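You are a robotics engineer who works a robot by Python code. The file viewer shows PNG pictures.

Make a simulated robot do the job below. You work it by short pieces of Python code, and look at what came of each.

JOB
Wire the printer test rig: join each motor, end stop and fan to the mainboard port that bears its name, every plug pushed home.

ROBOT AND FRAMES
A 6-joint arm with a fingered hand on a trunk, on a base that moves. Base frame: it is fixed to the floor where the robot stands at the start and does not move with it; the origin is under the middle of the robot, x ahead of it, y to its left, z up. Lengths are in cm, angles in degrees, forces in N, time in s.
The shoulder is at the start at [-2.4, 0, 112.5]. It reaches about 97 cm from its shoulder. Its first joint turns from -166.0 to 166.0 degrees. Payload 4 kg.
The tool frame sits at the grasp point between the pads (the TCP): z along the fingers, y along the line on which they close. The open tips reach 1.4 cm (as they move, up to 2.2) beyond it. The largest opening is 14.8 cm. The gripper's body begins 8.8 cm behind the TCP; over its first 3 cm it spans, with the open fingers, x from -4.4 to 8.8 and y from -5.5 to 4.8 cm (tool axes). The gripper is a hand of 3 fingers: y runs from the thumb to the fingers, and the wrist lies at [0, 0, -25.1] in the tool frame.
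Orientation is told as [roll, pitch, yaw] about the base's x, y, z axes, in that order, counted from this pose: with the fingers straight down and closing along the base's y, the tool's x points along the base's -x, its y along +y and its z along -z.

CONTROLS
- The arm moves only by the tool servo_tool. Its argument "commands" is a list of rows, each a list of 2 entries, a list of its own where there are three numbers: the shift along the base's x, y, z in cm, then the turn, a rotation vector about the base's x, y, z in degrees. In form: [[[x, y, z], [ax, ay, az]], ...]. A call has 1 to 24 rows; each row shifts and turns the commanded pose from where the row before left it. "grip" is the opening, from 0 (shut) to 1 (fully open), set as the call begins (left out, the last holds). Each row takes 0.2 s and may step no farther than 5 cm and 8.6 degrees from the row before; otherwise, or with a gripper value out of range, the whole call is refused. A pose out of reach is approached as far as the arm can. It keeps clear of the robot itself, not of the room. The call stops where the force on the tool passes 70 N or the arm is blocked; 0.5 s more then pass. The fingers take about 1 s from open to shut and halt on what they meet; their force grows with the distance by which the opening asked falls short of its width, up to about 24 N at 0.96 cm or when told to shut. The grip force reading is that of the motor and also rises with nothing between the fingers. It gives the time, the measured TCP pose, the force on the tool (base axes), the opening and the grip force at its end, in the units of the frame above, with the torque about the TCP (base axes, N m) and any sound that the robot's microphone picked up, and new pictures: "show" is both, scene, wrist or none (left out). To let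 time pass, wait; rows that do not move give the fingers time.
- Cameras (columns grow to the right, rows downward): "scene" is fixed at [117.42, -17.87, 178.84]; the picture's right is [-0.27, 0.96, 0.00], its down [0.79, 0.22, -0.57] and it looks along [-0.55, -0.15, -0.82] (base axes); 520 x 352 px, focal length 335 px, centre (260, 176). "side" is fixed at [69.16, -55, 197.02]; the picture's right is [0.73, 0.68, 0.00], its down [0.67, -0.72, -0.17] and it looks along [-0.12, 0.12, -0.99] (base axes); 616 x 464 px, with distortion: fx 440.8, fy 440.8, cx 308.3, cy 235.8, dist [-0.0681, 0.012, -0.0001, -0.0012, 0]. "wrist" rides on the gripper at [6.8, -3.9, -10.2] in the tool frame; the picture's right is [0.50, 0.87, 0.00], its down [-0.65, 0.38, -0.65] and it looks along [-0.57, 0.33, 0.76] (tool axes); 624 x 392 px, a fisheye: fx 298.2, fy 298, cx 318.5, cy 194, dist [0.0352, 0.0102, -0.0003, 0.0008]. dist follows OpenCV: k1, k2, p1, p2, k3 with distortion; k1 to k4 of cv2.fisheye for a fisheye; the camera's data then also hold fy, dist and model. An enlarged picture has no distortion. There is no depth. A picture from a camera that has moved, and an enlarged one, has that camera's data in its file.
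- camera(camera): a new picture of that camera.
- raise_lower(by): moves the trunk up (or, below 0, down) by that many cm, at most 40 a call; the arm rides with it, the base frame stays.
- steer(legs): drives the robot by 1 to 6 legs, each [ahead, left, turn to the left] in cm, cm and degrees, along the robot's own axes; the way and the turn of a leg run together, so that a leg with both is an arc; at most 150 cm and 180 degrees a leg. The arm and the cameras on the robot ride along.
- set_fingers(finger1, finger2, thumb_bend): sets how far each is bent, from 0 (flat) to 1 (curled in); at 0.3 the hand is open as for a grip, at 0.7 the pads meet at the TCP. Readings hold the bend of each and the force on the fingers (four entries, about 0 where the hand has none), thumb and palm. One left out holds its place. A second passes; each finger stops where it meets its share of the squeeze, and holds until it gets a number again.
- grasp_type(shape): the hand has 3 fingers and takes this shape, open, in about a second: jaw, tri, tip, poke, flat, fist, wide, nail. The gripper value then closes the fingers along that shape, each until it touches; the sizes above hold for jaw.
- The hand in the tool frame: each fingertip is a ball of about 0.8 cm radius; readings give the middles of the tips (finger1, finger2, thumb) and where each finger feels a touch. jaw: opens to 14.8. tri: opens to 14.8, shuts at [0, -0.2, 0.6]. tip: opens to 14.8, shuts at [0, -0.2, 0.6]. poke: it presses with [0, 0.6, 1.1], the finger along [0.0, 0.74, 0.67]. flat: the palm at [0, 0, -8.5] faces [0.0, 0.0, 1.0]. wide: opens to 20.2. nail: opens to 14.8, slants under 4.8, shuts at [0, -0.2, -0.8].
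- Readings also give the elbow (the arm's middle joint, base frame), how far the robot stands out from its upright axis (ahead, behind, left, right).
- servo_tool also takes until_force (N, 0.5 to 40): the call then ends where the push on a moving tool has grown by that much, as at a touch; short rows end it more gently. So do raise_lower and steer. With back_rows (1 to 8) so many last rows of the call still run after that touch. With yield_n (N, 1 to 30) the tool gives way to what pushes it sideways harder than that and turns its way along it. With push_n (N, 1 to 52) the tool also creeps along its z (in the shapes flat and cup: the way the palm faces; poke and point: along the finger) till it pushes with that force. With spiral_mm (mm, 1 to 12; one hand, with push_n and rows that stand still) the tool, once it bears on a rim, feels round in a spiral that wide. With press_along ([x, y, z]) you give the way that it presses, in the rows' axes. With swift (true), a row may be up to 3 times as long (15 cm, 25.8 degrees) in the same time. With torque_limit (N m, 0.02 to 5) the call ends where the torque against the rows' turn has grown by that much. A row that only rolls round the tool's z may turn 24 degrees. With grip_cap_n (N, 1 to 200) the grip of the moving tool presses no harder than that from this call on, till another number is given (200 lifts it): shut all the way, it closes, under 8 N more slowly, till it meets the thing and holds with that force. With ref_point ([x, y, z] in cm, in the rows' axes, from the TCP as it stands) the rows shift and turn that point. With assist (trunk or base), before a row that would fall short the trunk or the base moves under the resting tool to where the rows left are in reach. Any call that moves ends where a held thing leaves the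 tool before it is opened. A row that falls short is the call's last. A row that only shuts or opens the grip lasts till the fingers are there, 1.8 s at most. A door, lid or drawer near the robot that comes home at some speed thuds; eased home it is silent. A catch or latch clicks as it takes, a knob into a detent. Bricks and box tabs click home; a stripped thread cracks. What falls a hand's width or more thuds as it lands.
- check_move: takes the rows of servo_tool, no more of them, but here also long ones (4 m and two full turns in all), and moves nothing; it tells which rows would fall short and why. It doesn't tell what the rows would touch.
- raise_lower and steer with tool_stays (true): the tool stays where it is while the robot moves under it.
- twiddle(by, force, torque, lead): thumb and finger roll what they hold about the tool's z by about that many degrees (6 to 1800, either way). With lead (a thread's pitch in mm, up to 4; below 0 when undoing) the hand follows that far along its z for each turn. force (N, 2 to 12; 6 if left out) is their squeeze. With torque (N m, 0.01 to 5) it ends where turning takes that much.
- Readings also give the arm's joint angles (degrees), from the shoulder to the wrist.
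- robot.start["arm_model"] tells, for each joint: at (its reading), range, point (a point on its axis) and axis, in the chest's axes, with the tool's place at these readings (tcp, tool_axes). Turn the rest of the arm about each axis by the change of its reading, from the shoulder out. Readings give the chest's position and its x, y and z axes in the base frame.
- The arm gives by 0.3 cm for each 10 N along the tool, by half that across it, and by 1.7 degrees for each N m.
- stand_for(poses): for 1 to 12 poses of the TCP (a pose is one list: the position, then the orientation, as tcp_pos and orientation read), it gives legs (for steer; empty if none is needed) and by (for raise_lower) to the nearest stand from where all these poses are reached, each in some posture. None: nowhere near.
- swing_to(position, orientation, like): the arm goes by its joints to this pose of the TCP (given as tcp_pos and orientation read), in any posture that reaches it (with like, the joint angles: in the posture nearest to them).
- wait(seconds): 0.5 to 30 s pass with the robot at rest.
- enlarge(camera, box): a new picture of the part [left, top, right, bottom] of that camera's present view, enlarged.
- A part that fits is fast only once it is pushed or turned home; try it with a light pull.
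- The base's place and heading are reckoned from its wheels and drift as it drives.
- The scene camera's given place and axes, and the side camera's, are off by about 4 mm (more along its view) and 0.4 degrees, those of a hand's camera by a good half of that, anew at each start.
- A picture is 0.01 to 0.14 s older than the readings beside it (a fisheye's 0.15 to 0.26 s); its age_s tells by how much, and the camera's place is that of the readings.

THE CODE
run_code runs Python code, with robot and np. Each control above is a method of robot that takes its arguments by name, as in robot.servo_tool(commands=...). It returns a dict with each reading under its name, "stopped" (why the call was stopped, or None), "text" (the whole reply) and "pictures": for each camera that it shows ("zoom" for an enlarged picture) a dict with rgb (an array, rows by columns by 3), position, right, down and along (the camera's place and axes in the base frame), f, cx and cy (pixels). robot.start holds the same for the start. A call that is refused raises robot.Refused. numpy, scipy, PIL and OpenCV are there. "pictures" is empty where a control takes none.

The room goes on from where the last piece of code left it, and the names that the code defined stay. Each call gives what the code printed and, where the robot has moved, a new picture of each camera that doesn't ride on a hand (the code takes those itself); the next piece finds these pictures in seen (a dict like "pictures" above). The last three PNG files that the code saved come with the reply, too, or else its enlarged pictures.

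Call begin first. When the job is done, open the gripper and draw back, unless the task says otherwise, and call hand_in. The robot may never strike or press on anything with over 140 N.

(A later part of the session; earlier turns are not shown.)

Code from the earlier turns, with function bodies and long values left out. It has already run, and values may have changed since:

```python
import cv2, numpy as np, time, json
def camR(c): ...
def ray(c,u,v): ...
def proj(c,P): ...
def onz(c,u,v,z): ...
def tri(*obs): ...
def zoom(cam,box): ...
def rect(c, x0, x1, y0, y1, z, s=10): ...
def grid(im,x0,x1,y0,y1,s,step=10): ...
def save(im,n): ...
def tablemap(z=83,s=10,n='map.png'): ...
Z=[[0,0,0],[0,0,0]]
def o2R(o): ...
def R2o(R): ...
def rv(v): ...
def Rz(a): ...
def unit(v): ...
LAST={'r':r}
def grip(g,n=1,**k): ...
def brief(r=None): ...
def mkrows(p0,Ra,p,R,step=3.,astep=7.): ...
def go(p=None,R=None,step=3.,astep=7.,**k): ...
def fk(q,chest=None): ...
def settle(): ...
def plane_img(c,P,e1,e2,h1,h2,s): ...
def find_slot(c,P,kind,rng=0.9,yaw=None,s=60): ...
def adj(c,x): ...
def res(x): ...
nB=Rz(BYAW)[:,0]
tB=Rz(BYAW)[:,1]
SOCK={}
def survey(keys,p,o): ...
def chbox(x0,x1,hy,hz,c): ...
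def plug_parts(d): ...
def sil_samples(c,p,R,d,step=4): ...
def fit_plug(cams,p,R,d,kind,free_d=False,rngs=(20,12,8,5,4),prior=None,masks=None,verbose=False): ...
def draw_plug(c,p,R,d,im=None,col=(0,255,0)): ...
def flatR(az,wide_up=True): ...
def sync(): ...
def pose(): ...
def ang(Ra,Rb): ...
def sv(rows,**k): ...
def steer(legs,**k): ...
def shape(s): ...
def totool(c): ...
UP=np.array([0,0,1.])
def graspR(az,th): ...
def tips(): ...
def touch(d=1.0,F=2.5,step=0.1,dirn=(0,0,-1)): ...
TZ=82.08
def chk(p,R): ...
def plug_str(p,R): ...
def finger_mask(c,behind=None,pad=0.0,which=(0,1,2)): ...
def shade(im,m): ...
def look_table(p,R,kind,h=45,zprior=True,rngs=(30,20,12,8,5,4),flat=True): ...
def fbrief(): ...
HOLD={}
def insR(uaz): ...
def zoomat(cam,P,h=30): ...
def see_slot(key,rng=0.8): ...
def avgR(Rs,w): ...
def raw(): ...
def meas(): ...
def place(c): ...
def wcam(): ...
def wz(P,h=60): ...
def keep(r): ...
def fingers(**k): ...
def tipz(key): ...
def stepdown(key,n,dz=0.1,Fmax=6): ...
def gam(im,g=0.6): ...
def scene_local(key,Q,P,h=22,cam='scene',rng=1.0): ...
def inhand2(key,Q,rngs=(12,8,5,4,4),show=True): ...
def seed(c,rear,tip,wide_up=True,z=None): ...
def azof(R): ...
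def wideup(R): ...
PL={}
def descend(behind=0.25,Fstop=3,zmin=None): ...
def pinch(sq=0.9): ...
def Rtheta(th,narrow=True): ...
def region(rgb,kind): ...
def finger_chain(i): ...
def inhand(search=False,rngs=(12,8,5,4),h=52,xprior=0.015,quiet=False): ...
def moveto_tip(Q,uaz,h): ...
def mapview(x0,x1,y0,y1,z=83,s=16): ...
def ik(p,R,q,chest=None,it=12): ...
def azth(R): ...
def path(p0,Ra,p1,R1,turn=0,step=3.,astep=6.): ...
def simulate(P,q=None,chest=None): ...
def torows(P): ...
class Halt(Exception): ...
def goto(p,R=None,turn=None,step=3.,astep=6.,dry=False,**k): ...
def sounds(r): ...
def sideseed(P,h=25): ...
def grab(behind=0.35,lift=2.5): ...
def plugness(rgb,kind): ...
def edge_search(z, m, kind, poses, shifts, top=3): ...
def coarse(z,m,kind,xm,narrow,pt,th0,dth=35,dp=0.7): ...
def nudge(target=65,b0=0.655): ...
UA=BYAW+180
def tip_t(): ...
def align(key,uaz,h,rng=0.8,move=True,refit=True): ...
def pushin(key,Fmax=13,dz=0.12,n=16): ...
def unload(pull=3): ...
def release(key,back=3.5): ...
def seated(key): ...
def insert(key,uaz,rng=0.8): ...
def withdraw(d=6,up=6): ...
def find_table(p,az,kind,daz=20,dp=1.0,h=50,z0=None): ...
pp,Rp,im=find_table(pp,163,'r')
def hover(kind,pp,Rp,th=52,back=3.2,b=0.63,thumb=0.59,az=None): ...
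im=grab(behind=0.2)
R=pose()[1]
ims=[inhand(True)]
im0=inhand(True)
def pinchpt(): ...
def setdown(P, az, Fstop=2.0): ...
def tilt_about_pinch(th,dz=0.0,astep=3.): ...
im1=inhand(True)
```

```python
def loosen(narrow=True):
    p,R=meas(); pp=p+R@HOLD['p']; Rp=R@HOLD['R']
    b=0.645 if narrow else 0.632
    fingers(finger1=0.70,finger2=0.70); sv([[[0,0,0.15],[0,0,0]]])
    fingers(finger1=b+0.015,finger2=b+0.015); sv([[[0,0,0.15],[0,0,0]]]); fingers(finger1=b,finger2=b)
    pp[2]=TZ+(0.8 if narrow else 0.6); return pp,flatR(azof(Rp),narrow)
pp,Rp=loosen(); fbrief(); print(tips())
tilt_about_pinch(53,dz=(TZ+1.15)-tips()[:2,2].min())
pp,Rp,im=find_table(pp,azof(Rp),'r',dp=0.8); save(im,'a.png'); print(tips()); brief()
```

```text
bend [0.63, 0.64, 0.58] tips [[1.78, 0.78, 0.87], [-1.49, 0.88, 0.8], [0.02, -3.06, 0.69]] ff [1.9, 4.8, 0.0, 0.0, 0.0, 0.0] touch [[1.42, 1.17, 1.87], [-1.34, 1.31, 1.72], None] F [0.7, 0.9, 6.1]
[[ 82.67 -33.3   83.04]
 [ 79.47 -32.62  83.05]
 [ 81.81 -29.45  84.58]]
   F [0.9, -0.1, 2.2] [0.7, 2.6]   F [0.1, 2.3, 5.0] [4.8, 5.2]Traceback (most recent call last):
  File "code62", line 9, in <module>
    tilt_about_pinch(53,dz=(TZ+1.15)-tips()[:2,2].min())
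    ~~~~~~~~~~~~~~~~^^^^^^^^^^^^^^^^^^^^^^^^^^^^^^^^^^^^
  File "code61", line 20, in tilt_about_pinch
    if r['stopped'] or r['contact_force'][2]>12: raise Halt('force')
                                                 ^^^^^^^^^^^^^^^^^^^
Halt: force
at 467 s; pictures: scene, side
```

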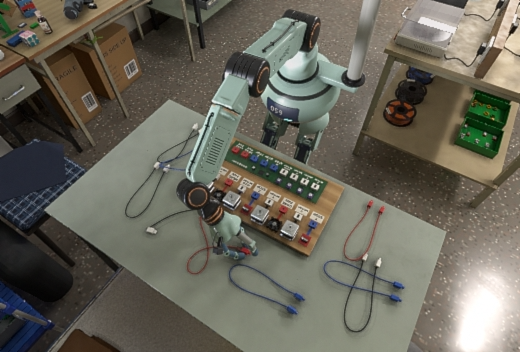

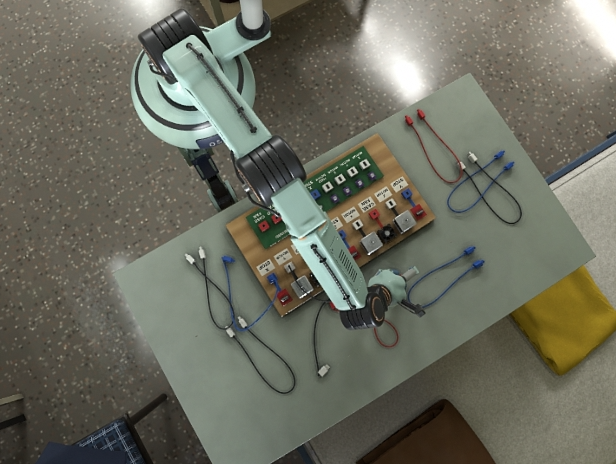

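```python
print(LAST['r']['text'])
r=sv([[[0,0,0.25],[0,0,0]]]*2+[Z,Z]); fbrief(); print(tips(),sounds(r),r['stopped']); brief()
pp,Rp,im=find_table(pp,azof(Rp),'r',dp=0.8); save(im,'a.png')
```

```text
clock: 466.9
tcp_pos: [81.03, -32.73, 84.23]
orientation: [-37.2, -0.2, 165.8]
contact_force: [0.1, 2.3, 5.0]
wrist_torque: [0.0, 0.02, 0.0]
gripper_width: 2.86
finger_force: 5.3
shape: fingers
bend: [0.63, 0.65, 0.58]
finger forces: [4.8, 5.2, 0.0, 0.0, 0.1, 0.0]
fingertips: [[1.58, 0.93, 0.77], [-1.29, 0.68, 1.0], [0.02, -3.06, 0.69]]
touch: [[1.12, 1.06, 1.26], [-0.82, 0.93, 1.36], -]
joint angles: [-3.6, 65.1, 0.0, 50.7, 42.3, 62.7, 70.2]
elbow: [47.25, -41.41, 120.25]
joints allow a turn about the tool's z of: [100.0, -240.0]
trunk travel left (down, up): [-27.5, 4.2]
robot x, y, heading: [13.46, -34.52, -15.3]
stands out: [74.4, 27.8, 36.0, 26.0]
chest position: [8.23, -32.88, 112.94]
chest axes: [[0.9561, -0.2617, -0.1321], [0.2639, 0.9645, -0.0005], [0.1276, -0.0344, 0.9912]]
stopped in row 3: the held thing left the tool; the commanded pose is now the measured one
bend [0.62, 0.63, 0.58] tips [[1.56, 1.45, 0.85], [-1.37, 1.45, 0.93], [0.02, -3.06, 0.69]] ff [2.7, 2.9, 0.0, 0.0, 0.0, 0.0] touch [[0.92, 1.67, 1.24], [-0.9, 1.64, 1.2], None] F [-0.1, 0.5, 2.1]
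[[ 82.4  -33.61  82.93]
 [ 79.57 -32.85  82.88]
 [ 81.77 -29.85  85.79]] [] stopped in row 4: the held thing left the tool; the commanded pose is now the measured one
t 471.9 p [81.05, -32.61, 84.49] o [-37.2, -0.4, 165.9] F [-0.1, 0.5, 2.1] T [0.02, 0.0, 0.01] w 3.36 ff 3.2 q [-3.6, 64.5, 0.0, 51.2, 42.2, 62.8, 70.4] STOP stopped in row 4: the held thing left the tool; the commanded pose is now the measured one []
found p [ 80.85 -32.87  82.89] az 86.1 el 10.9 roll 84.9 {'n': [(93, 173)], 'rms': 0.015}
at 472 s; pictures: scene, side, a.png
```

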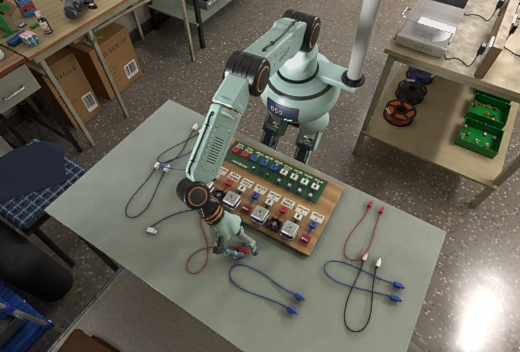

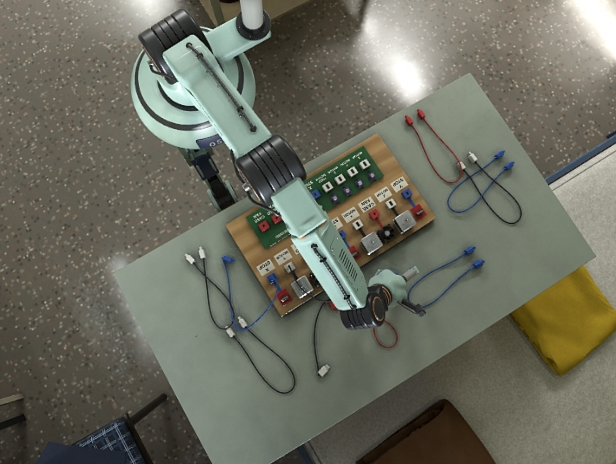

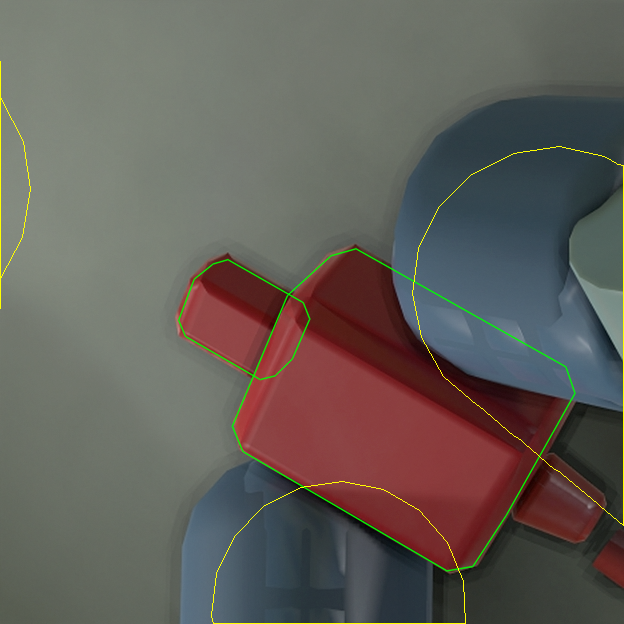

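```python
r=sv([[[0,0,0.25],[0,0,0]]]*2+[Z,Z]); fbrief()
fingers(finger1=0.615,finger2=0.615); fbrief()
r=sv([[[0,0,0.4],[0,0,0]]]*2+[Z,Z]); fbrief()
R=pose()[1]; go(pose()[0]-R[:,2]*2.5,step=1); settle()
pp,Rp,im=find_table(np.array([81,-32.5,82.9]),80,'r',dp=1.2,daz=40); save(im,'a.png')
```

```text
bend [0.67, 0.67, 0.58] tips [[1.51, -0.17, 0.73], [-1.45, -0.28, 0.79], [0.02, -3.06, 0.69]] ff [1.8, 1.8, 0.0, 0.0, 0.1, 0.1] touch [[0.87, -0.21, 0.82], [-0.7, -0.3, 0.69], None] F [1.0, -0.1, -0.5]
bend [0.61, 0.61, 0.57] tips [[2.21, 1.16, 0.51], [-2.25, 1.18, 0.65], [0.0, -2.96, 0.58]] ff [0.0, 0.0, 0.0, 0.1, 0.0, 0.0] touch None F [0.3, 0.2, 0.0]
bend [0.61, 0.61, 0.57] tips [[2.03, 1.24, 0.64], [-2.25, 1.18, 0.65], [0.0, -2.96, 0.58]] ff [0.0, 0.0, 0.0, 0.0, 0.0, 0.0] touch None F [-0.6, -1.0, -0.1]
found p [ 80.94 -32.12  82.88] az 101.7 el 8.1 roll 10.7 {'n': [(104, 158)], 'rms': 0.012}
at 477 s; pictures: scene, side, a.png
```

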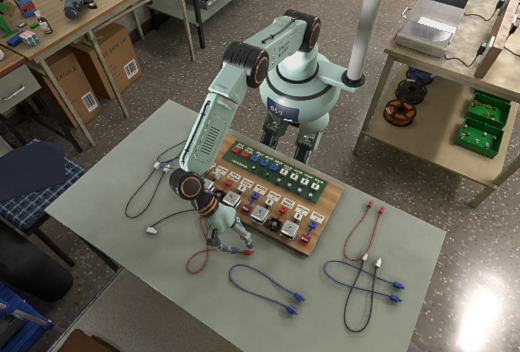

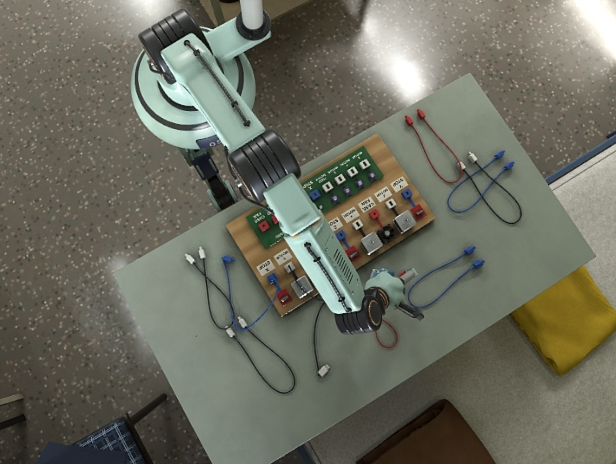

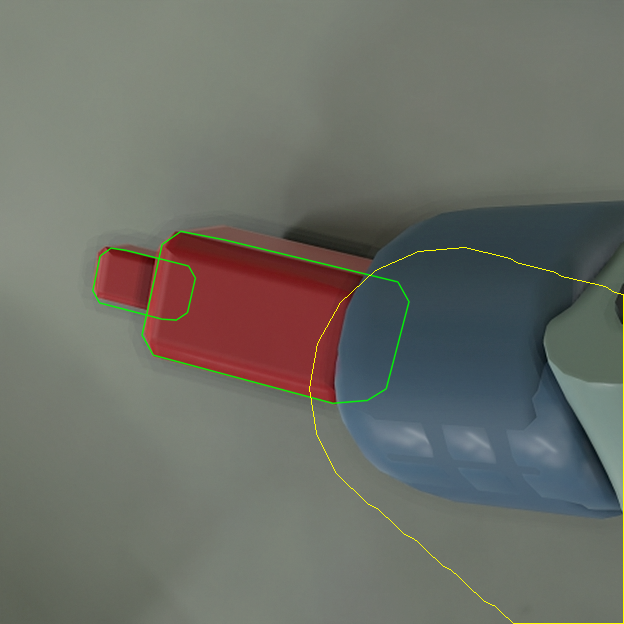

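```python
R=graspR(78,45); fingers(finger1=0.58,finger2=0.58,thumb_bend=0.57)
goto(pp-R[:,2]*5,R,step=1.5); settle(); brief()
pp,Rp,im=find_table(pp,100,'r',dp=0.6,daz=15); save(np.hstack([im,cv2.resize(zoomat('side',pp,40)['rgb'],(828,624))]),'a.png')
```

```text
t 479.0 p [80.2, -35.69, 86.38] o [-44.9, 0.1, 168.1] F [0.1, 0.3, 0.4] T [0.0, -0.02, 0.01] w 4.18 ff 0.1 q [1.1, 66.0, 0.0, 48.8, 48.4, 70.6, 63.1]   []
found p [ 80.99 -32.13  82.84] az 103.0 el 2.9 roll 7.7 {'n': [(134, 153)], 'rms': 0.012}
at 479 s; pictures: scene, side, a.png
```

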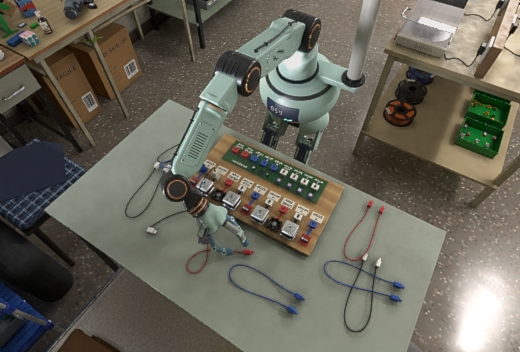

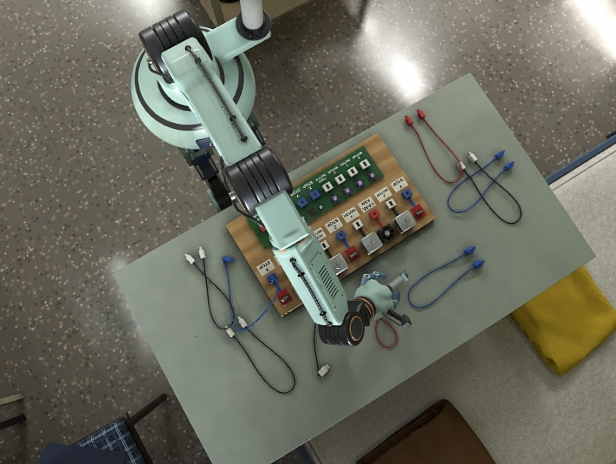

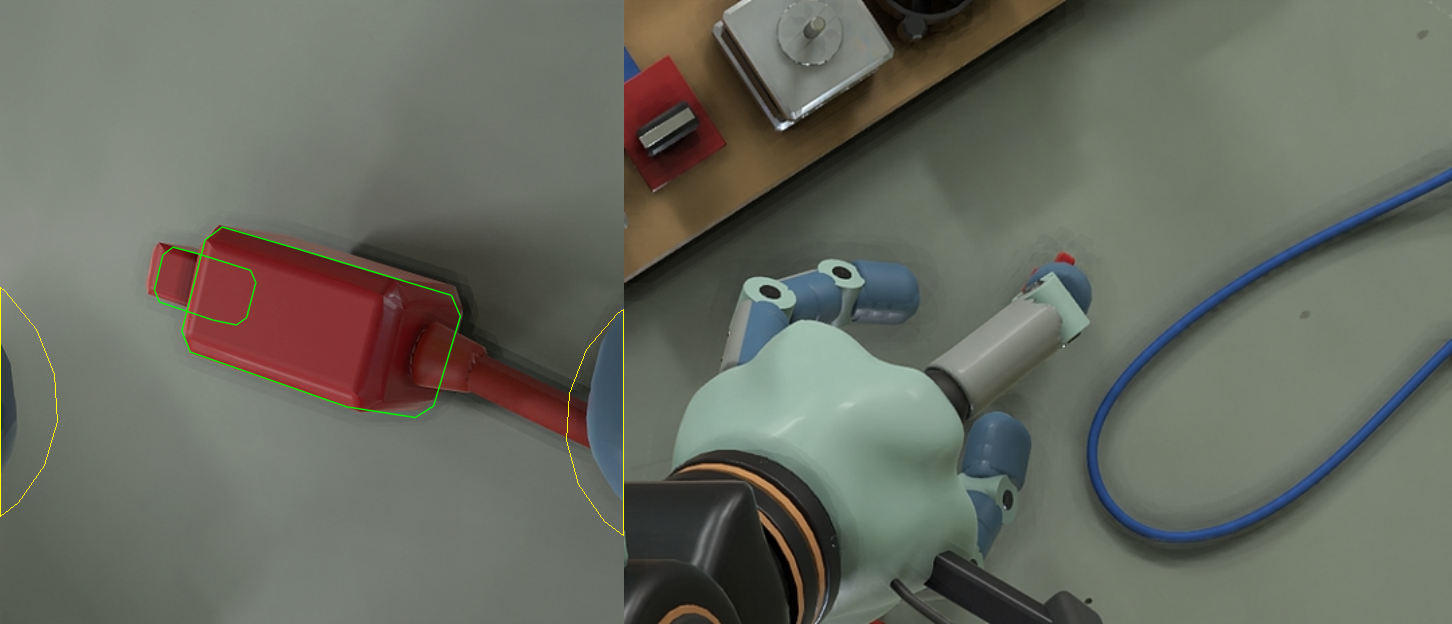

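```python
def plugness(rgb,kind):
    g=cv2.GaussianBlur(rgb.astype(np.float32),(0,0),0.8); R,G,B=g[...,0],g[...,1],g[...,2]; S_=R+G+B+15
    if kind=='r': return np.clip(((R-G-0.9*abs(G-B))/S_-0.02)/0.2,0,1)
    if kind=='b': return np.clip(((B-G)/S_-0.10)/0.10,0,1)
    g2=cv2.GaussianBlur(g,(0,0),1.2); R,G,B=g2[...,0],g2[...,1],g2[...,2]
    return g.mean(2)/60-np.minimum(abs(G-R)/10+abs(B-R+4)/25,1.5)
def maxaz(pp,th,azs):
    for az in azs:
        R=graspR(az,th)
        try: goto(pp-R@[0,0.8,0.6]-R[:,2]*3.2,R,dry=True); return az
        except Halt: pass
haz=maxaz(pp,48,range(103,70,-2)); print(haz); haz-=2
im0=hover('r',pp,Rp,th=48,az=haz,b=0.622)
PL['R']=flatR(haz)
im=grab(); im3=nudge(); fbrief()
save(np.vstack([np.hstack([im0,im[:,:624]]),np.hstack([im[:,624:],im3])]),'a.png')
```

```text
87
plug p [ 81.06 -32.17  82.87] az 102.0 el 8.4 roll 3.3 {'n': [(116, 154)], 'rms': 0.007}
down: tips z [83.21 83.05] F [-0.45, 0.01, 0.1] touch None
bend [0.7, 0.7, 0.58] tips [[1.04, 0.13, 0.39], [-1.28, 0.0, 0.42], [-0.03, -2.74, 0.63]] ff [9.9, 9.9, 0.1, 0.1, 0.0, 0.1] touch [[0.62, 0.16, 0.39], [-0.62, 0.03, 0.51], None] F [-0.6, -0.6, 0.1]
inhand p [-0.05 -0.14  0.67] xm -0.03 theta 41.1 ax -4.4 roll -1.6 pinch along -0.32 up 0.06 {'n': [(98, 157)], 'rms': 0.008}
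  thumb 0.655 y -1.66 f 3.8 theta 46.7 [(52, 156)]
  thumb 0.665 y -1.21 f 3.9 theta 50.4 [(44, 153)]
  thumb 0.675 y -1.49 f 1.6 theta 56.4 [(55, 151)]
  thumb 0.685 y -0.78 f 5.3 theta 63.2 [(46, 147)]
  thumb 0.695 y -1.26 f 1.8 theta 65.6 [(55, 147)]
inhand p [0.01 0.18 0.73] xm 0.01 theta 62.0 ax -1.9 roll -1.7 pinch along -0.26 up 0.24 {'n': [(90, 147)], 'rms': 0.009}
bend [0.69, 0.7, 0.58] tips [[1.23, 0.17, 0.38], [-1.19, 0.02, 0.4], [0.05, -3.04, 0.63]] ff [9.6, 9.6, 0.1, 0.0, 0.0, 0.0] touch [[0.62, 0.16, 0.4], [-0.61, 0.09, 0.41], None] F [1.2, 0.3, -1.0]
at 495 s; pictures: scene, side, a.png
```

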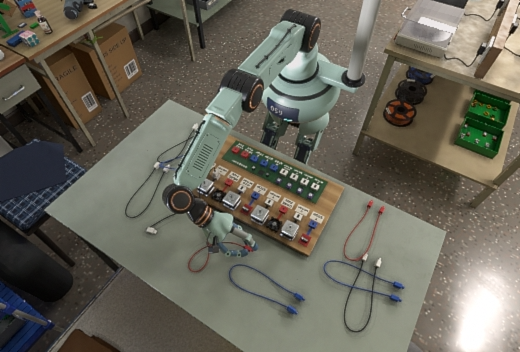

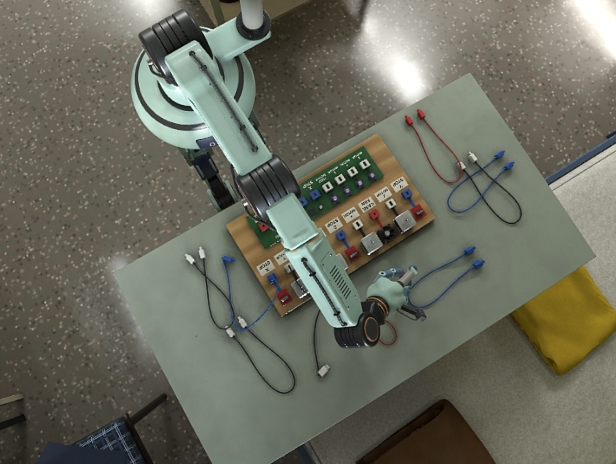

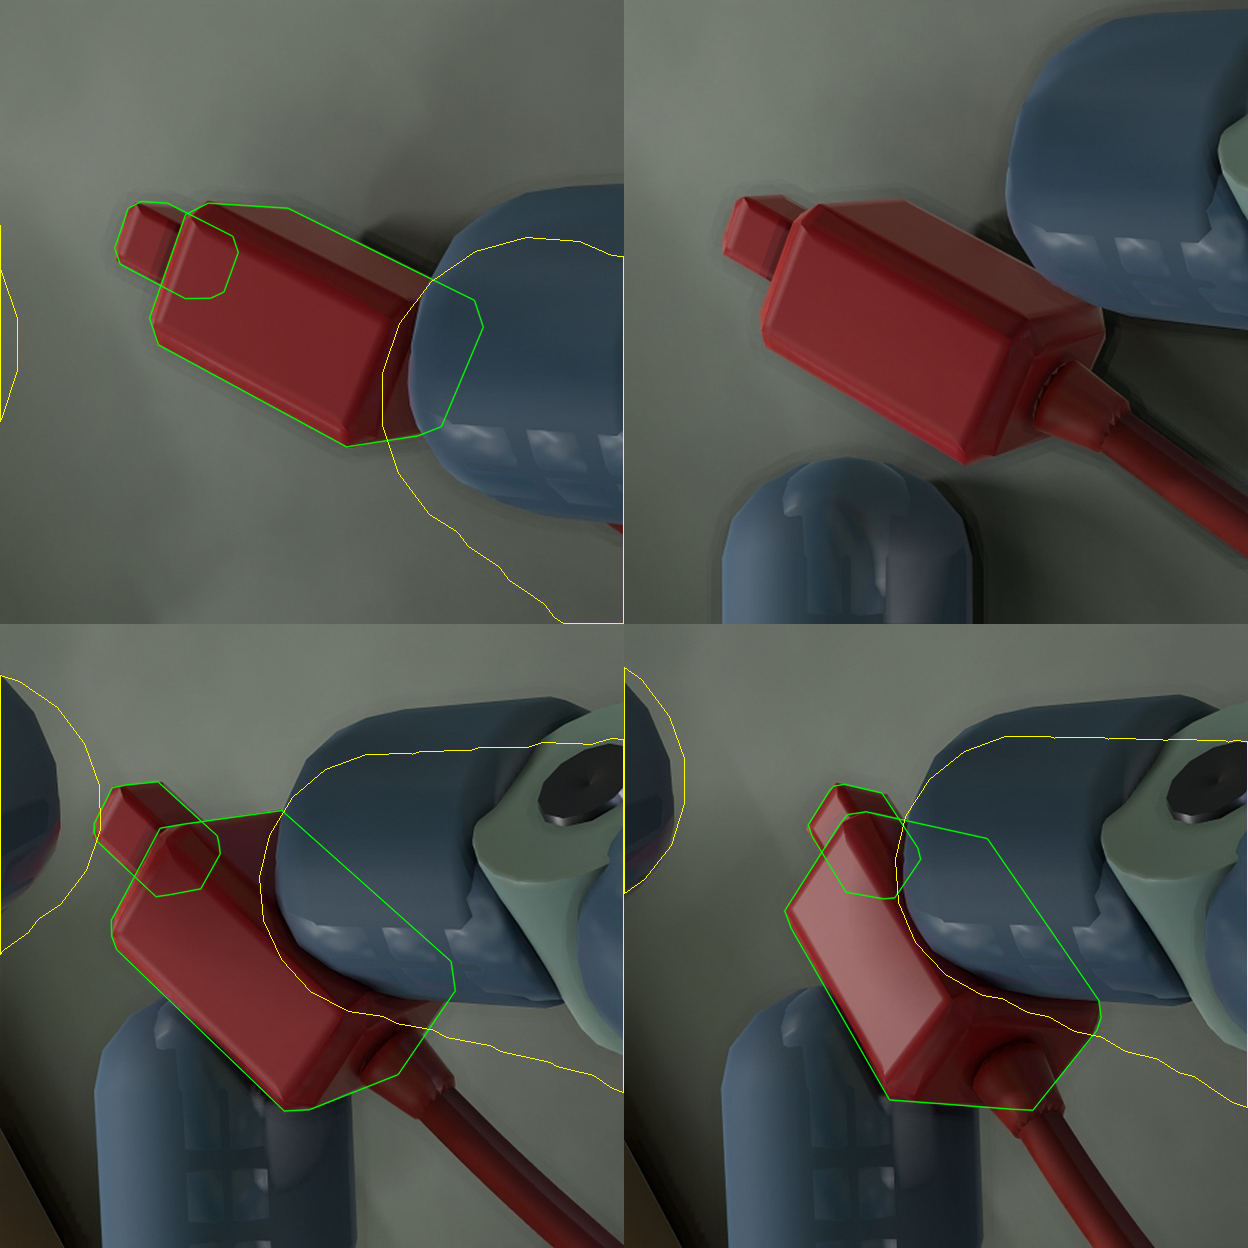

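```python
def lay(L,key,uaz,hang=37.0,drag=4,off=(3,-1.5)):
    L=np.array([L[0],L[1],TZ+1.5]); d=SOCK[key]-L; d[2]=0; d=unit(d); o=np.array([off[0],off[1],0])
    R=graspR(UA,-40); goto(L-o+[0,0,hang+8],R,step=1.5); keep(robot.wait(seconds=2.5))
    goto(L-o+[0,0,hang],R,step=1.0)
    for el in (80,70,60,50,42,35):
        s=(90-el)/55; rad=hang+drag*s
        goto(L-o*(1-s)+rad*(np.cos(np.radians(el))*d+np.sin(np.radians(el))*UP),graspR(UA,-40+10*s),step=1.3,until_force=6)
def over(key,uaz,h=5.5):
    Ri=insR(uaz); end=SOCK[key]+[0,0,h]-Ri@tip_t()
    goto(end+[0,0,4],Ri,step=1.3,astep=4); goto(end,Ri,step=1); settle(); brief()
def overview(n='b.png',box=[130,90,470,440]): save(zoom('side',box)['rgb'],n)
goto([79,-36,96],graspR(110,10),step=1.5); goto([76,-44,112],graspR(UA,-25),step=1.5); goto([76,-44,126],graspR(UA,-40),step=1.5)
save(zoom('scene',[60,0,330,300])['rgb'],'c.png')
lay([88,-48],'dHF',UA); over('dHF',UA); overview()
```

```text
t 533.0 p [58.81, -44.7, 93.0] o [28.0, 2.0, -102.6] F [-0.3, 0.8, -0.4] T [0.01, -0.03, 0.02] w 1.99 ff 9.8 q [-1.0, 17.4, 0.0, 130.0, 138.8, 3.8, -139.5]   []
at 533 s; pictures: scene, side, c.png, b.png
```

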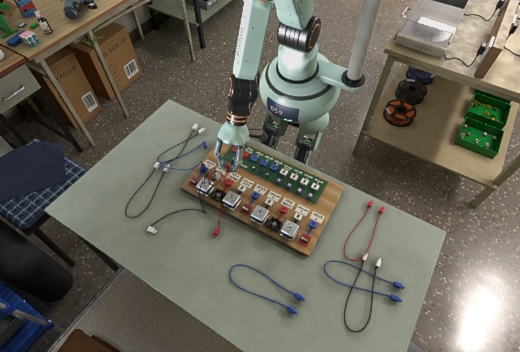

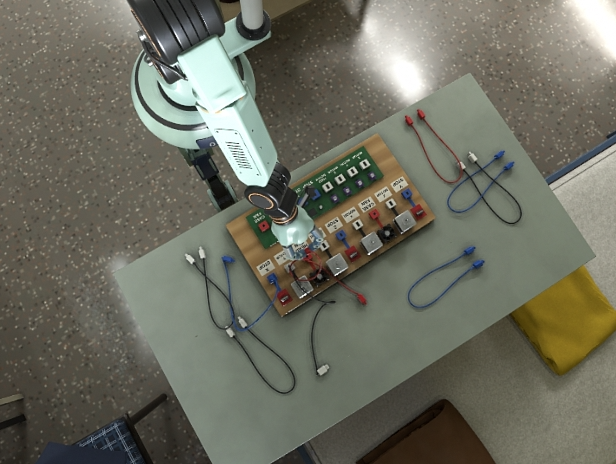

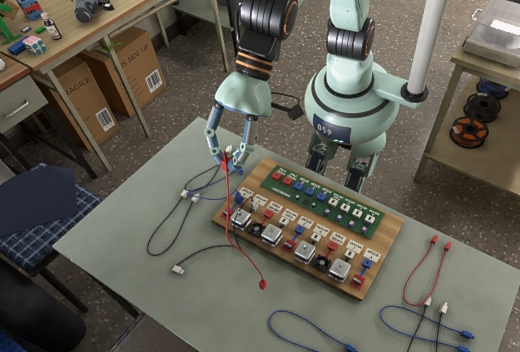

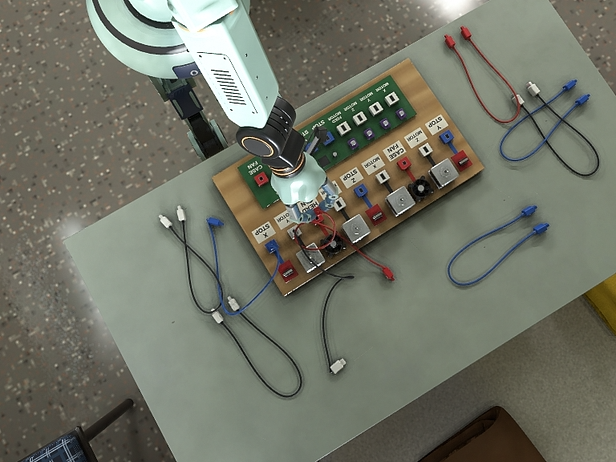

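```python
def margins(dz=7):
    q,m,j,e=simulate(path(*pose(),pose()[0]-[0,0,dz],pose()[1],step=1)); print('descent ends',q,'margin %.0f jump %.0f err %.3f'%(m,j,e)); return m,j
margins()
steer([[-7,4,0]],tool_stays=True); settle(); brief(); margins()
def align(key,uaz,h,rng=0.8,move=True,refit=True):
    im=inhand() if refit else None
    Q,sc,im2=see_slot(key,rng); p,R=meas(); tip=p+R@tip_t(); e=tip-Q
    print('slot',Q,round(sc,2),'moved',(Q-SOCK[key])[:2],'tip-slot n,t,z',np.array([e@nB,e@tB,e[2]]),'axis',R@HOLD['R'][:,0])
    im=im2 if im is None else np.hstack([im,im2])
    if sc<0.6: save(im,'a.png'); raise Halt('slot not seen')
    d=Q-SOCK[key]
    for k in SOCK: SOCK[k]=SOCK[k]+d
    if move: moveto_tip(Q,uaz,h)
    return im
fingers(thumb_bend=0.595)
save(align('dHF',UA,4,rng=1.2),'a.png')
```

```text
descent ends [  -0.82   28.15    0.    129.78  169.24   13.73 -170.52] margin -5 jump 12 err 0.002
base [7.65, -29.03, -15.5] None
t 536.4 p [58.75, -44.84, 93.06] o [28.0, 2.0, -102.7] F [0.1, -0.1, 0.0] T [0.03, 0.02, -0.01] w 1.99 ff 10.1 q [4.4, 24.1, 0.0, 116.3, 52.0, 7.1, -56.9]   []
descent ends [   4.34   33.03    0.    116.17  128.76    7.1  -133.94] margin 30 jump 13 err 0.000
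inhand p [0.04 0.16 0.73] xm 0.05 theta 59.5 ax -1.0 roll -1.8 pinch along -0.26 up 0.23 {'n': [(90, 149)], 'rms': 0.013}
slot [ 59.54 -45.42  85.04] 0.86 moved [ 0.11 -0.52] tip-slot n,t,z [-0.46  0.45  5.49] axis [-0.04  0.03 -1.  ]
at 539 s; pictures: scene, side, a.png
```

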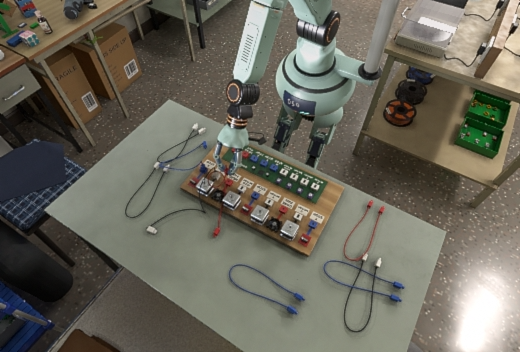

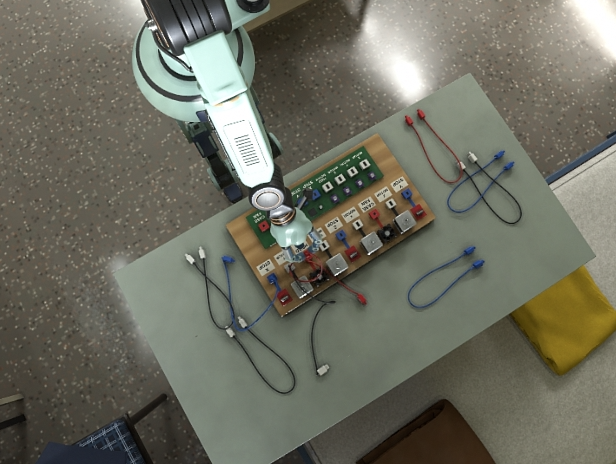

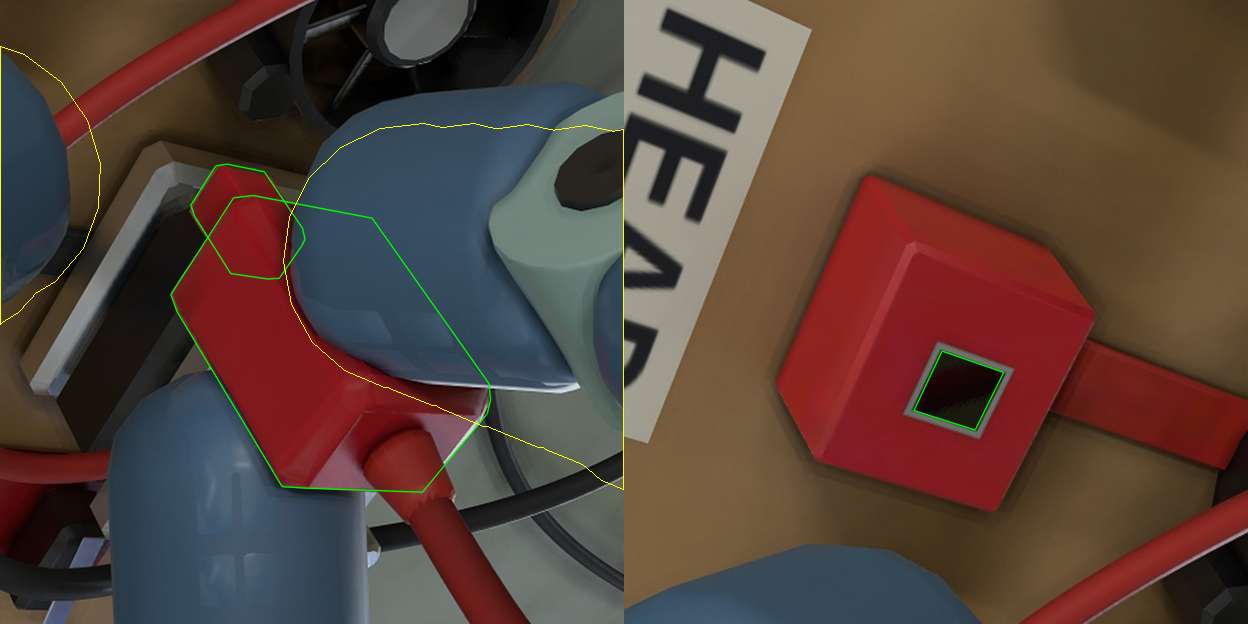

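```python
fingers(thumb_bend=0.607)
insert('dHF',UA)
```

```text
inhand p [0.08 0.15 0.68] xm 0.08 theta 59.9 ax -1.3 roll -1.3 pinch along -0.22 up 0.19 {'n': [(88, 149)], 'rms': 0.013}
slot [ 59.53 -45.43  85.04] 0.87 moved [-0.01 -0.  ] tip-slot n,t,z [0.02 0.03 4.03] axis [ 0.01 -0.01 -1.  ]
inhand p [0.08 0.15 0.69] xm 0.08 theta 60.1 ax -1.0 roll -1.4 pinch along -0.23 up 0.20 {'n': [(76, 149)], 'rms': 0.011}
slot [ 59.54 -45.44  85.04] 0.86 moved [ 0.01 -0.01] tip-slot n,t,z [ 0.03 -0.02  2.28] axis [ 0.  0. -1.]
0.18:0.0(-0.2,-0.1) 0.05:1.0(-0.2,0.2) -0.03:1.8(0.1,0.2) -0.08:2.4(0.1,-0.5) -0.20:4.0(-0.0,-0.3) -0.28:5.1(0.5,-0.1) -0.36:7.8(-0.9,0.2) -0.39:7.4(-0.1,-0.1) -0.41:9.6(-1.7,0.2) -0.45:10.6(-1.3,-0.3) -0.81:7.2(-0.6,0.5) ['heard: snap'] -0.85:8.2(-0.1,0.2) -0.87:10.2(-0.2,1.3) -0.90:12.8(-1.0,1.2)
pull 9.1 4.9 4.0 1.4 -1.5 -2.9 -5.8
seated dHF
at 563 s; pictures: scene, side, a.png
```

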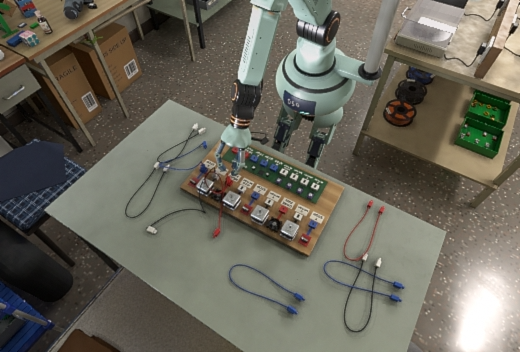

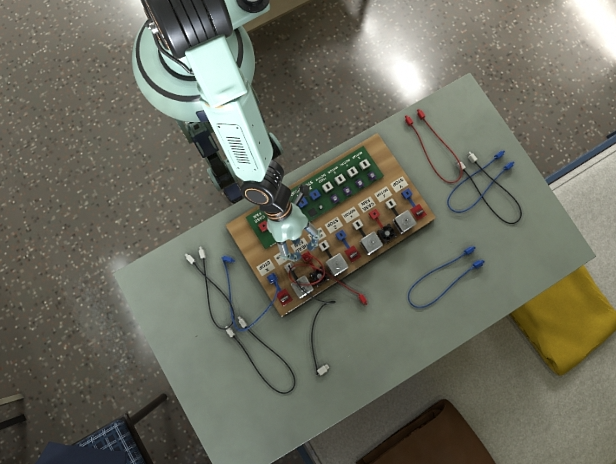

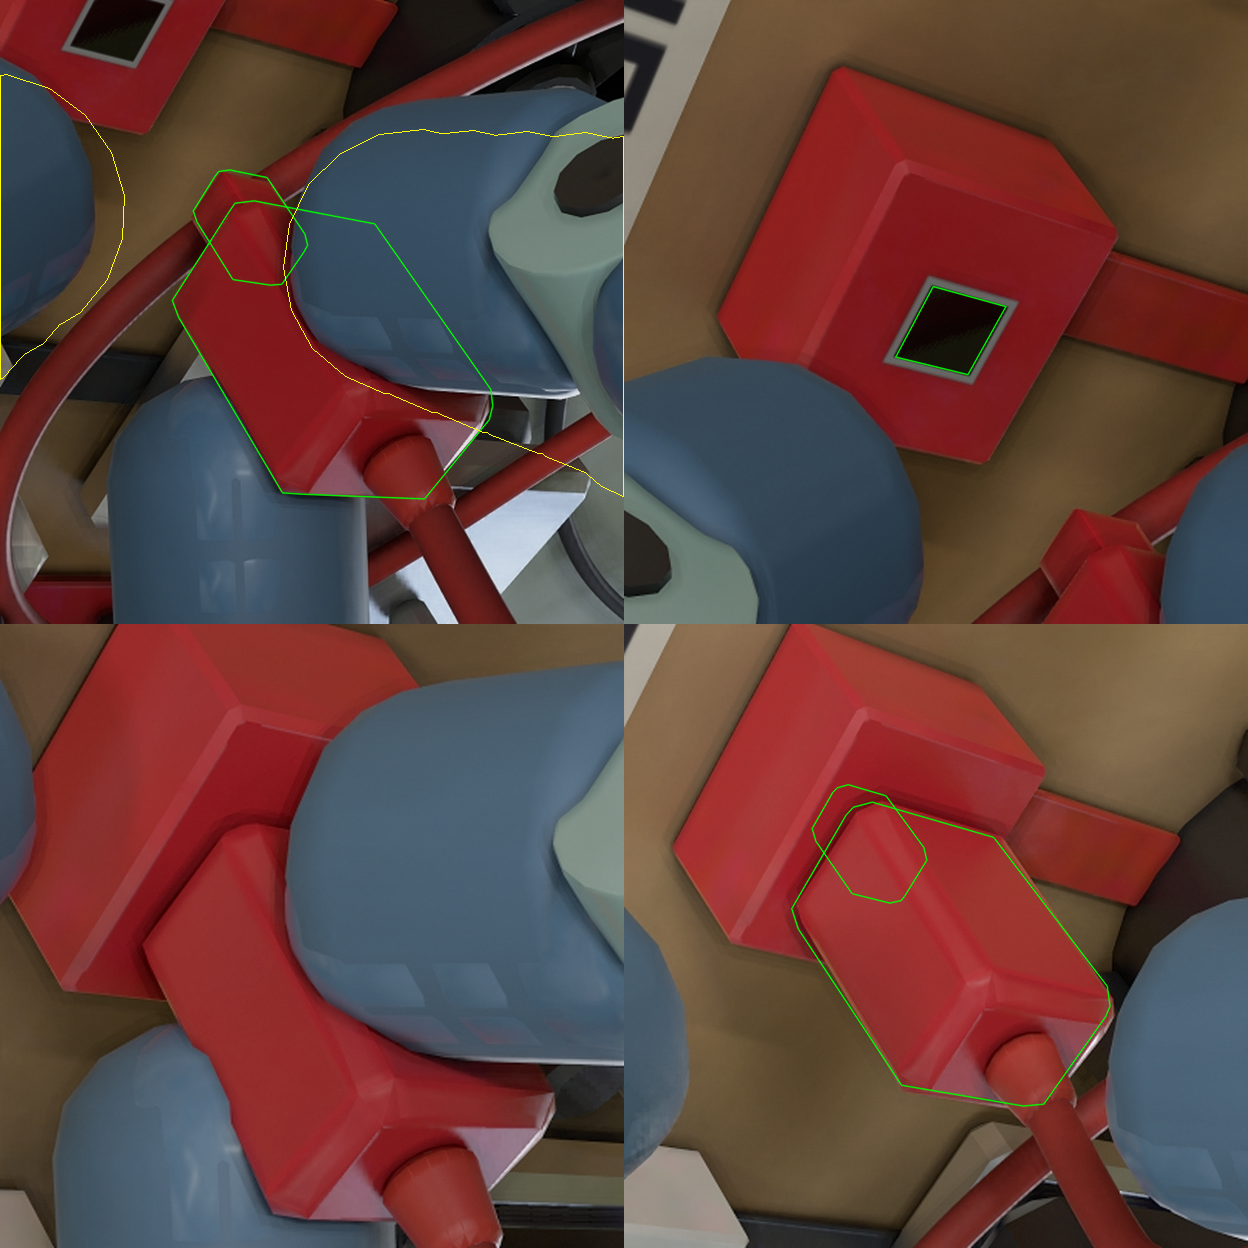

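```python
withdraw(); goto([48,-42,106],graspR(UA,0)); brief()
zs=zoom('side',[160,230,390,400]); save(zs['rgb'],'a.png'); save(zoom('scene',[115,115,255,255])['rgb'],'b.png')
```

```text
t 567.4 p [48.08, -41.89, 106.05] o [-0.1, 0.1, -103.9] F [-0.4, 0.4, -0.1] T [-0.03, 0.02, 0.0] w 2.61 ff 0.1 q [2.8, 8.8, 0.0, 107.8, 0.5, 55.9, -4.7]   []
at 567 s; pictures: scene, side, a.png, b.png
```

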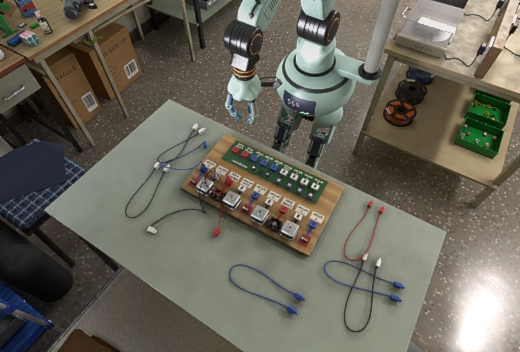

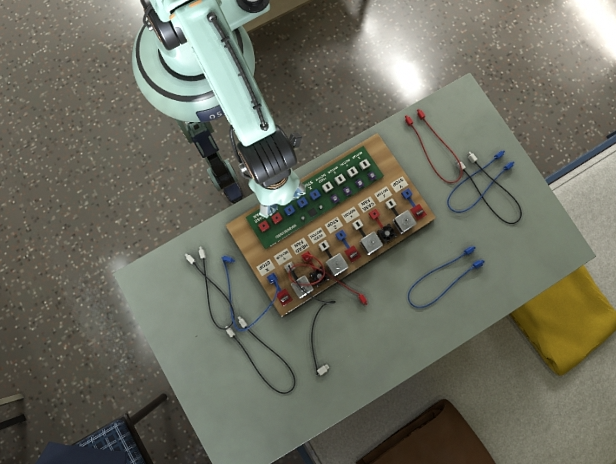

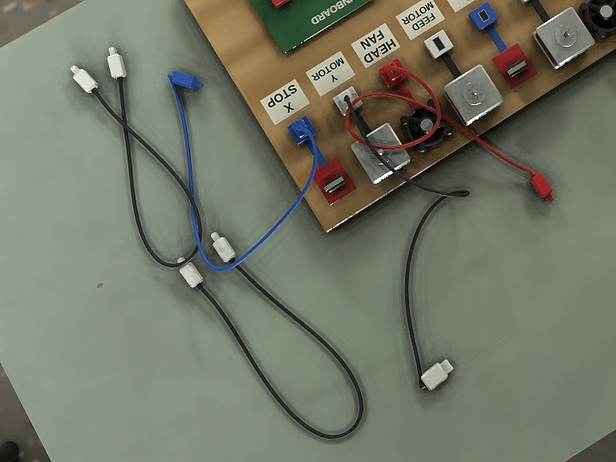

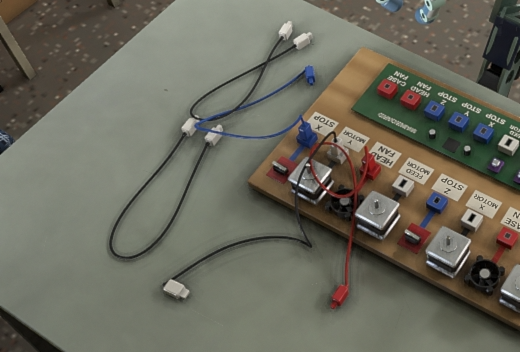

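```python
SOCK0={k:v.copy() for k,v in SOCK.items()}
def drift():
    # offset between the arm's frame and the side camera's, from the surveyed sockets
    return np.r_[(SOCK['dXS']-np.array([56.52,-55.13,0]))[:2],0]
def approach(pp,Rp,kind,th=48,back=6,daz=20,dp=1.2,az=None,up=7):
    az=azof(Rp) if az is None else az; R=graspR(az,th)
    fingers(finger1=0.59,finger2=0.59,thumb_bend=0.575)
    goto(pp-R[:,2]*back+[0,0,up],graspR(az,th-10)); goto(pp-R[:,2]*back,R,step=1.5); settle(); brief()
    return find_table(pp,azof(Rp),kind,daz=daz,dp=dp)
def sseed(zs,rear,tip):
    pp,Rp=seed(zs,rear,tip,z=83.3); pp=pp+drift(); pp[2]=TZ+0.8; print(plug_str(pp,Rp)); return pp,Rp
pp,Rp=sseed(zs,(95,90),(73,66)); print(drift())
steer([[6,-24,0]])
pp,Rp,im=approach(pp,Rp,'w'); save(np.hstack([im,cv2.resize(wcam()['rgb'],(993,624))]),'a.png')
```

```text
p [ 38.12 -66.42  82.88] az 176.9 el 0.0 roll 0.0
[ 0.47 -0.39  0.  ]
base [7.11, -53.24, -15.4] None
t 574.7 p [42.51, -66.71, 86.75] o [-47.8, -0.1, -93.0] F [-0.4, 0.2, 1.2] T [0.0, -0.01, -0.02] w 3.73 ff 0.0 q [-0.4, 51.4, 0.0, 82.8, -9.0, 85.4, -7.3]   []
found p [ 37.68 -66.15  82.8 ] az 176.8 el -0.7 roll -0.5 {'n': [(155, 163)], 'rms': 0.007}
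at 575 s; pictures: scene, side, a.png
```

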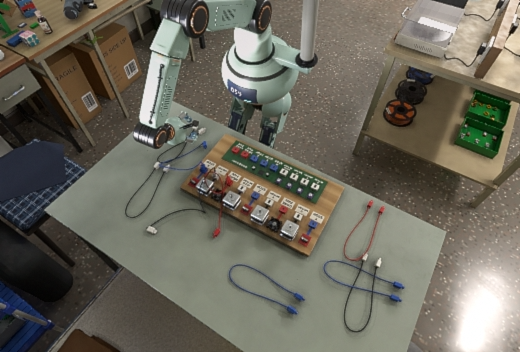

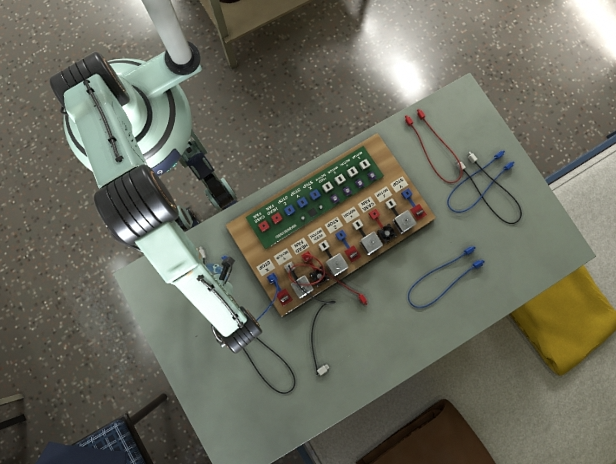

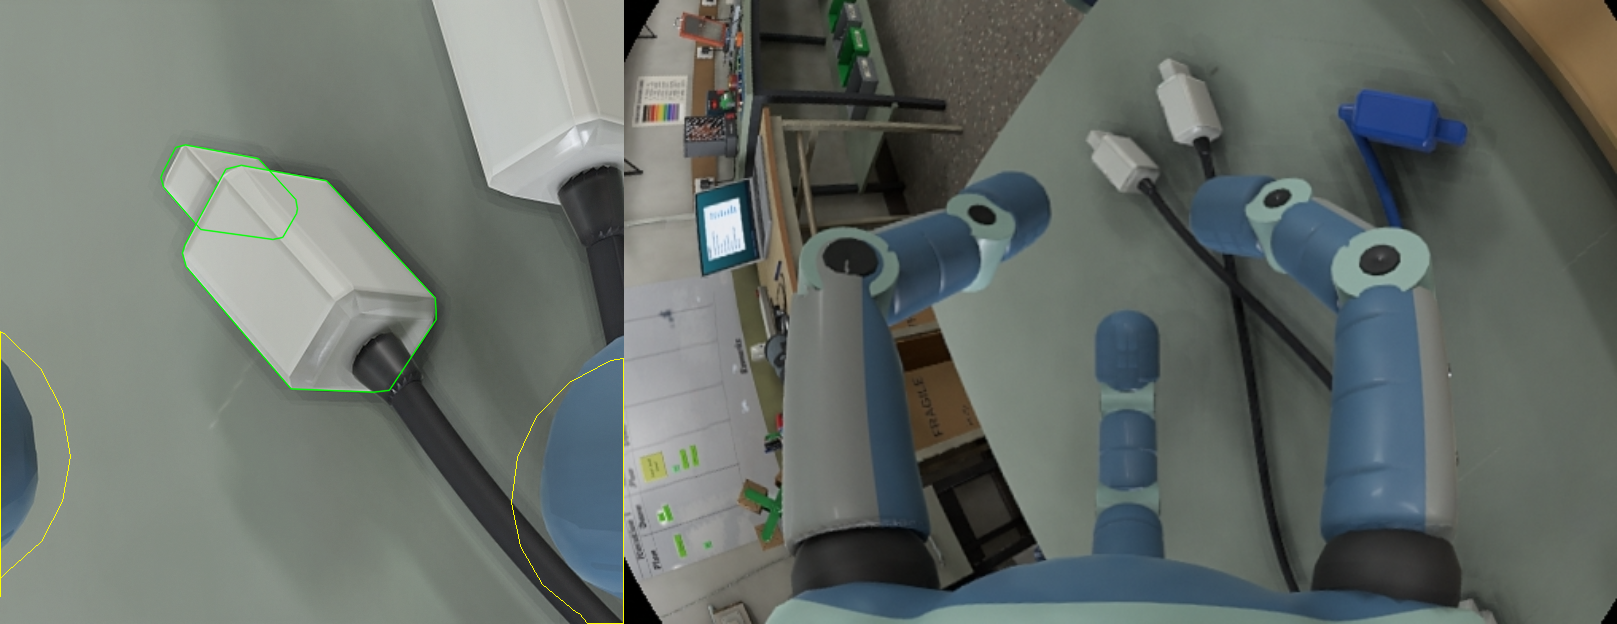

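```python
P2=(pp.copy(),Rp.copy())
c=wcam(); p1,R1=seed(c,((1200-624)/993*624,140/624*392),((1170-624)/993*624,65/624*392)); p1,R1,im=find_table(p1,azof(R1),'w')
a=P2[1][:,0]*[1,1,0]; lat=np.cross(a,UP); print('neighbour along,lat',(p1-pp)@a,(p1-pp)@lat)
def sweep(pts,az,fi=0,th=0,z=None,b=0.64,bo=0.42,F=5):
    # drags one fingertip through the points (x,y) just over the table
    z=TZ+1.0 if z is None else z; bs=[bo]*3; bs[fi]=b
    for _ in range(2): fingers(finger1=bs[0],finger2=bs[1],thumb_bend=bs[2])
    R=graspR(az,th); t=np.array(LAST['r']['fingertips'][fi]); P=[np.array([q[0],q[1],z])-R@t for q in pts]
    goto(P[0]+[0,0,4],R,step=2); goto(P[0]+[0,0,1.2],R,step=1); goto(P[0],R,step=0.2,until_force=F)
    for q in P[1:]: goto(q,R,step=0.4,until_force=F)
    goto(P[-1]+[0,0,4],R,step=1)
go(pose()[0]+[0,0,3])
sweep([pp+3.0*a+2.0*lat,pp+0.3*a+1.9*lat,pp-0.5*a+4.3*lat],azof(Rp),th=3)
pp,Rp,im2=approach(pp,Rp,'w',up=3); save(np.hstack([im2,cv2.resize(wcam()['rgb'],(993,624))]),'a.png')
```

```text
found p [ 38.86 -63.05  82.81] az 149.3 el -0.0 roll -0.7 {'n': [(177, 189)], 'rms': 0.007}
neighbour along,lat -1.0052806605772624 3.156489975399048
t 591.2 p [42.36, -66.41, 86.78] o [-48.1, 0.1, -93.2] F [0.0, 0.5, 0.0] T [-0.01, -0.01, 0.0] w 3.79 ff 0.1 q [-0.5, 51.3, 0.0, 83.5, -8.7, 85.1, -7.1]   []
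found p [ 37.41 -66.24  82.83] az 176.8 el -0.5 roll -0.7 {'n': [(154, 162)], 'rms': 0.007}
at 591 s; pictures: scene, side, a.png
```

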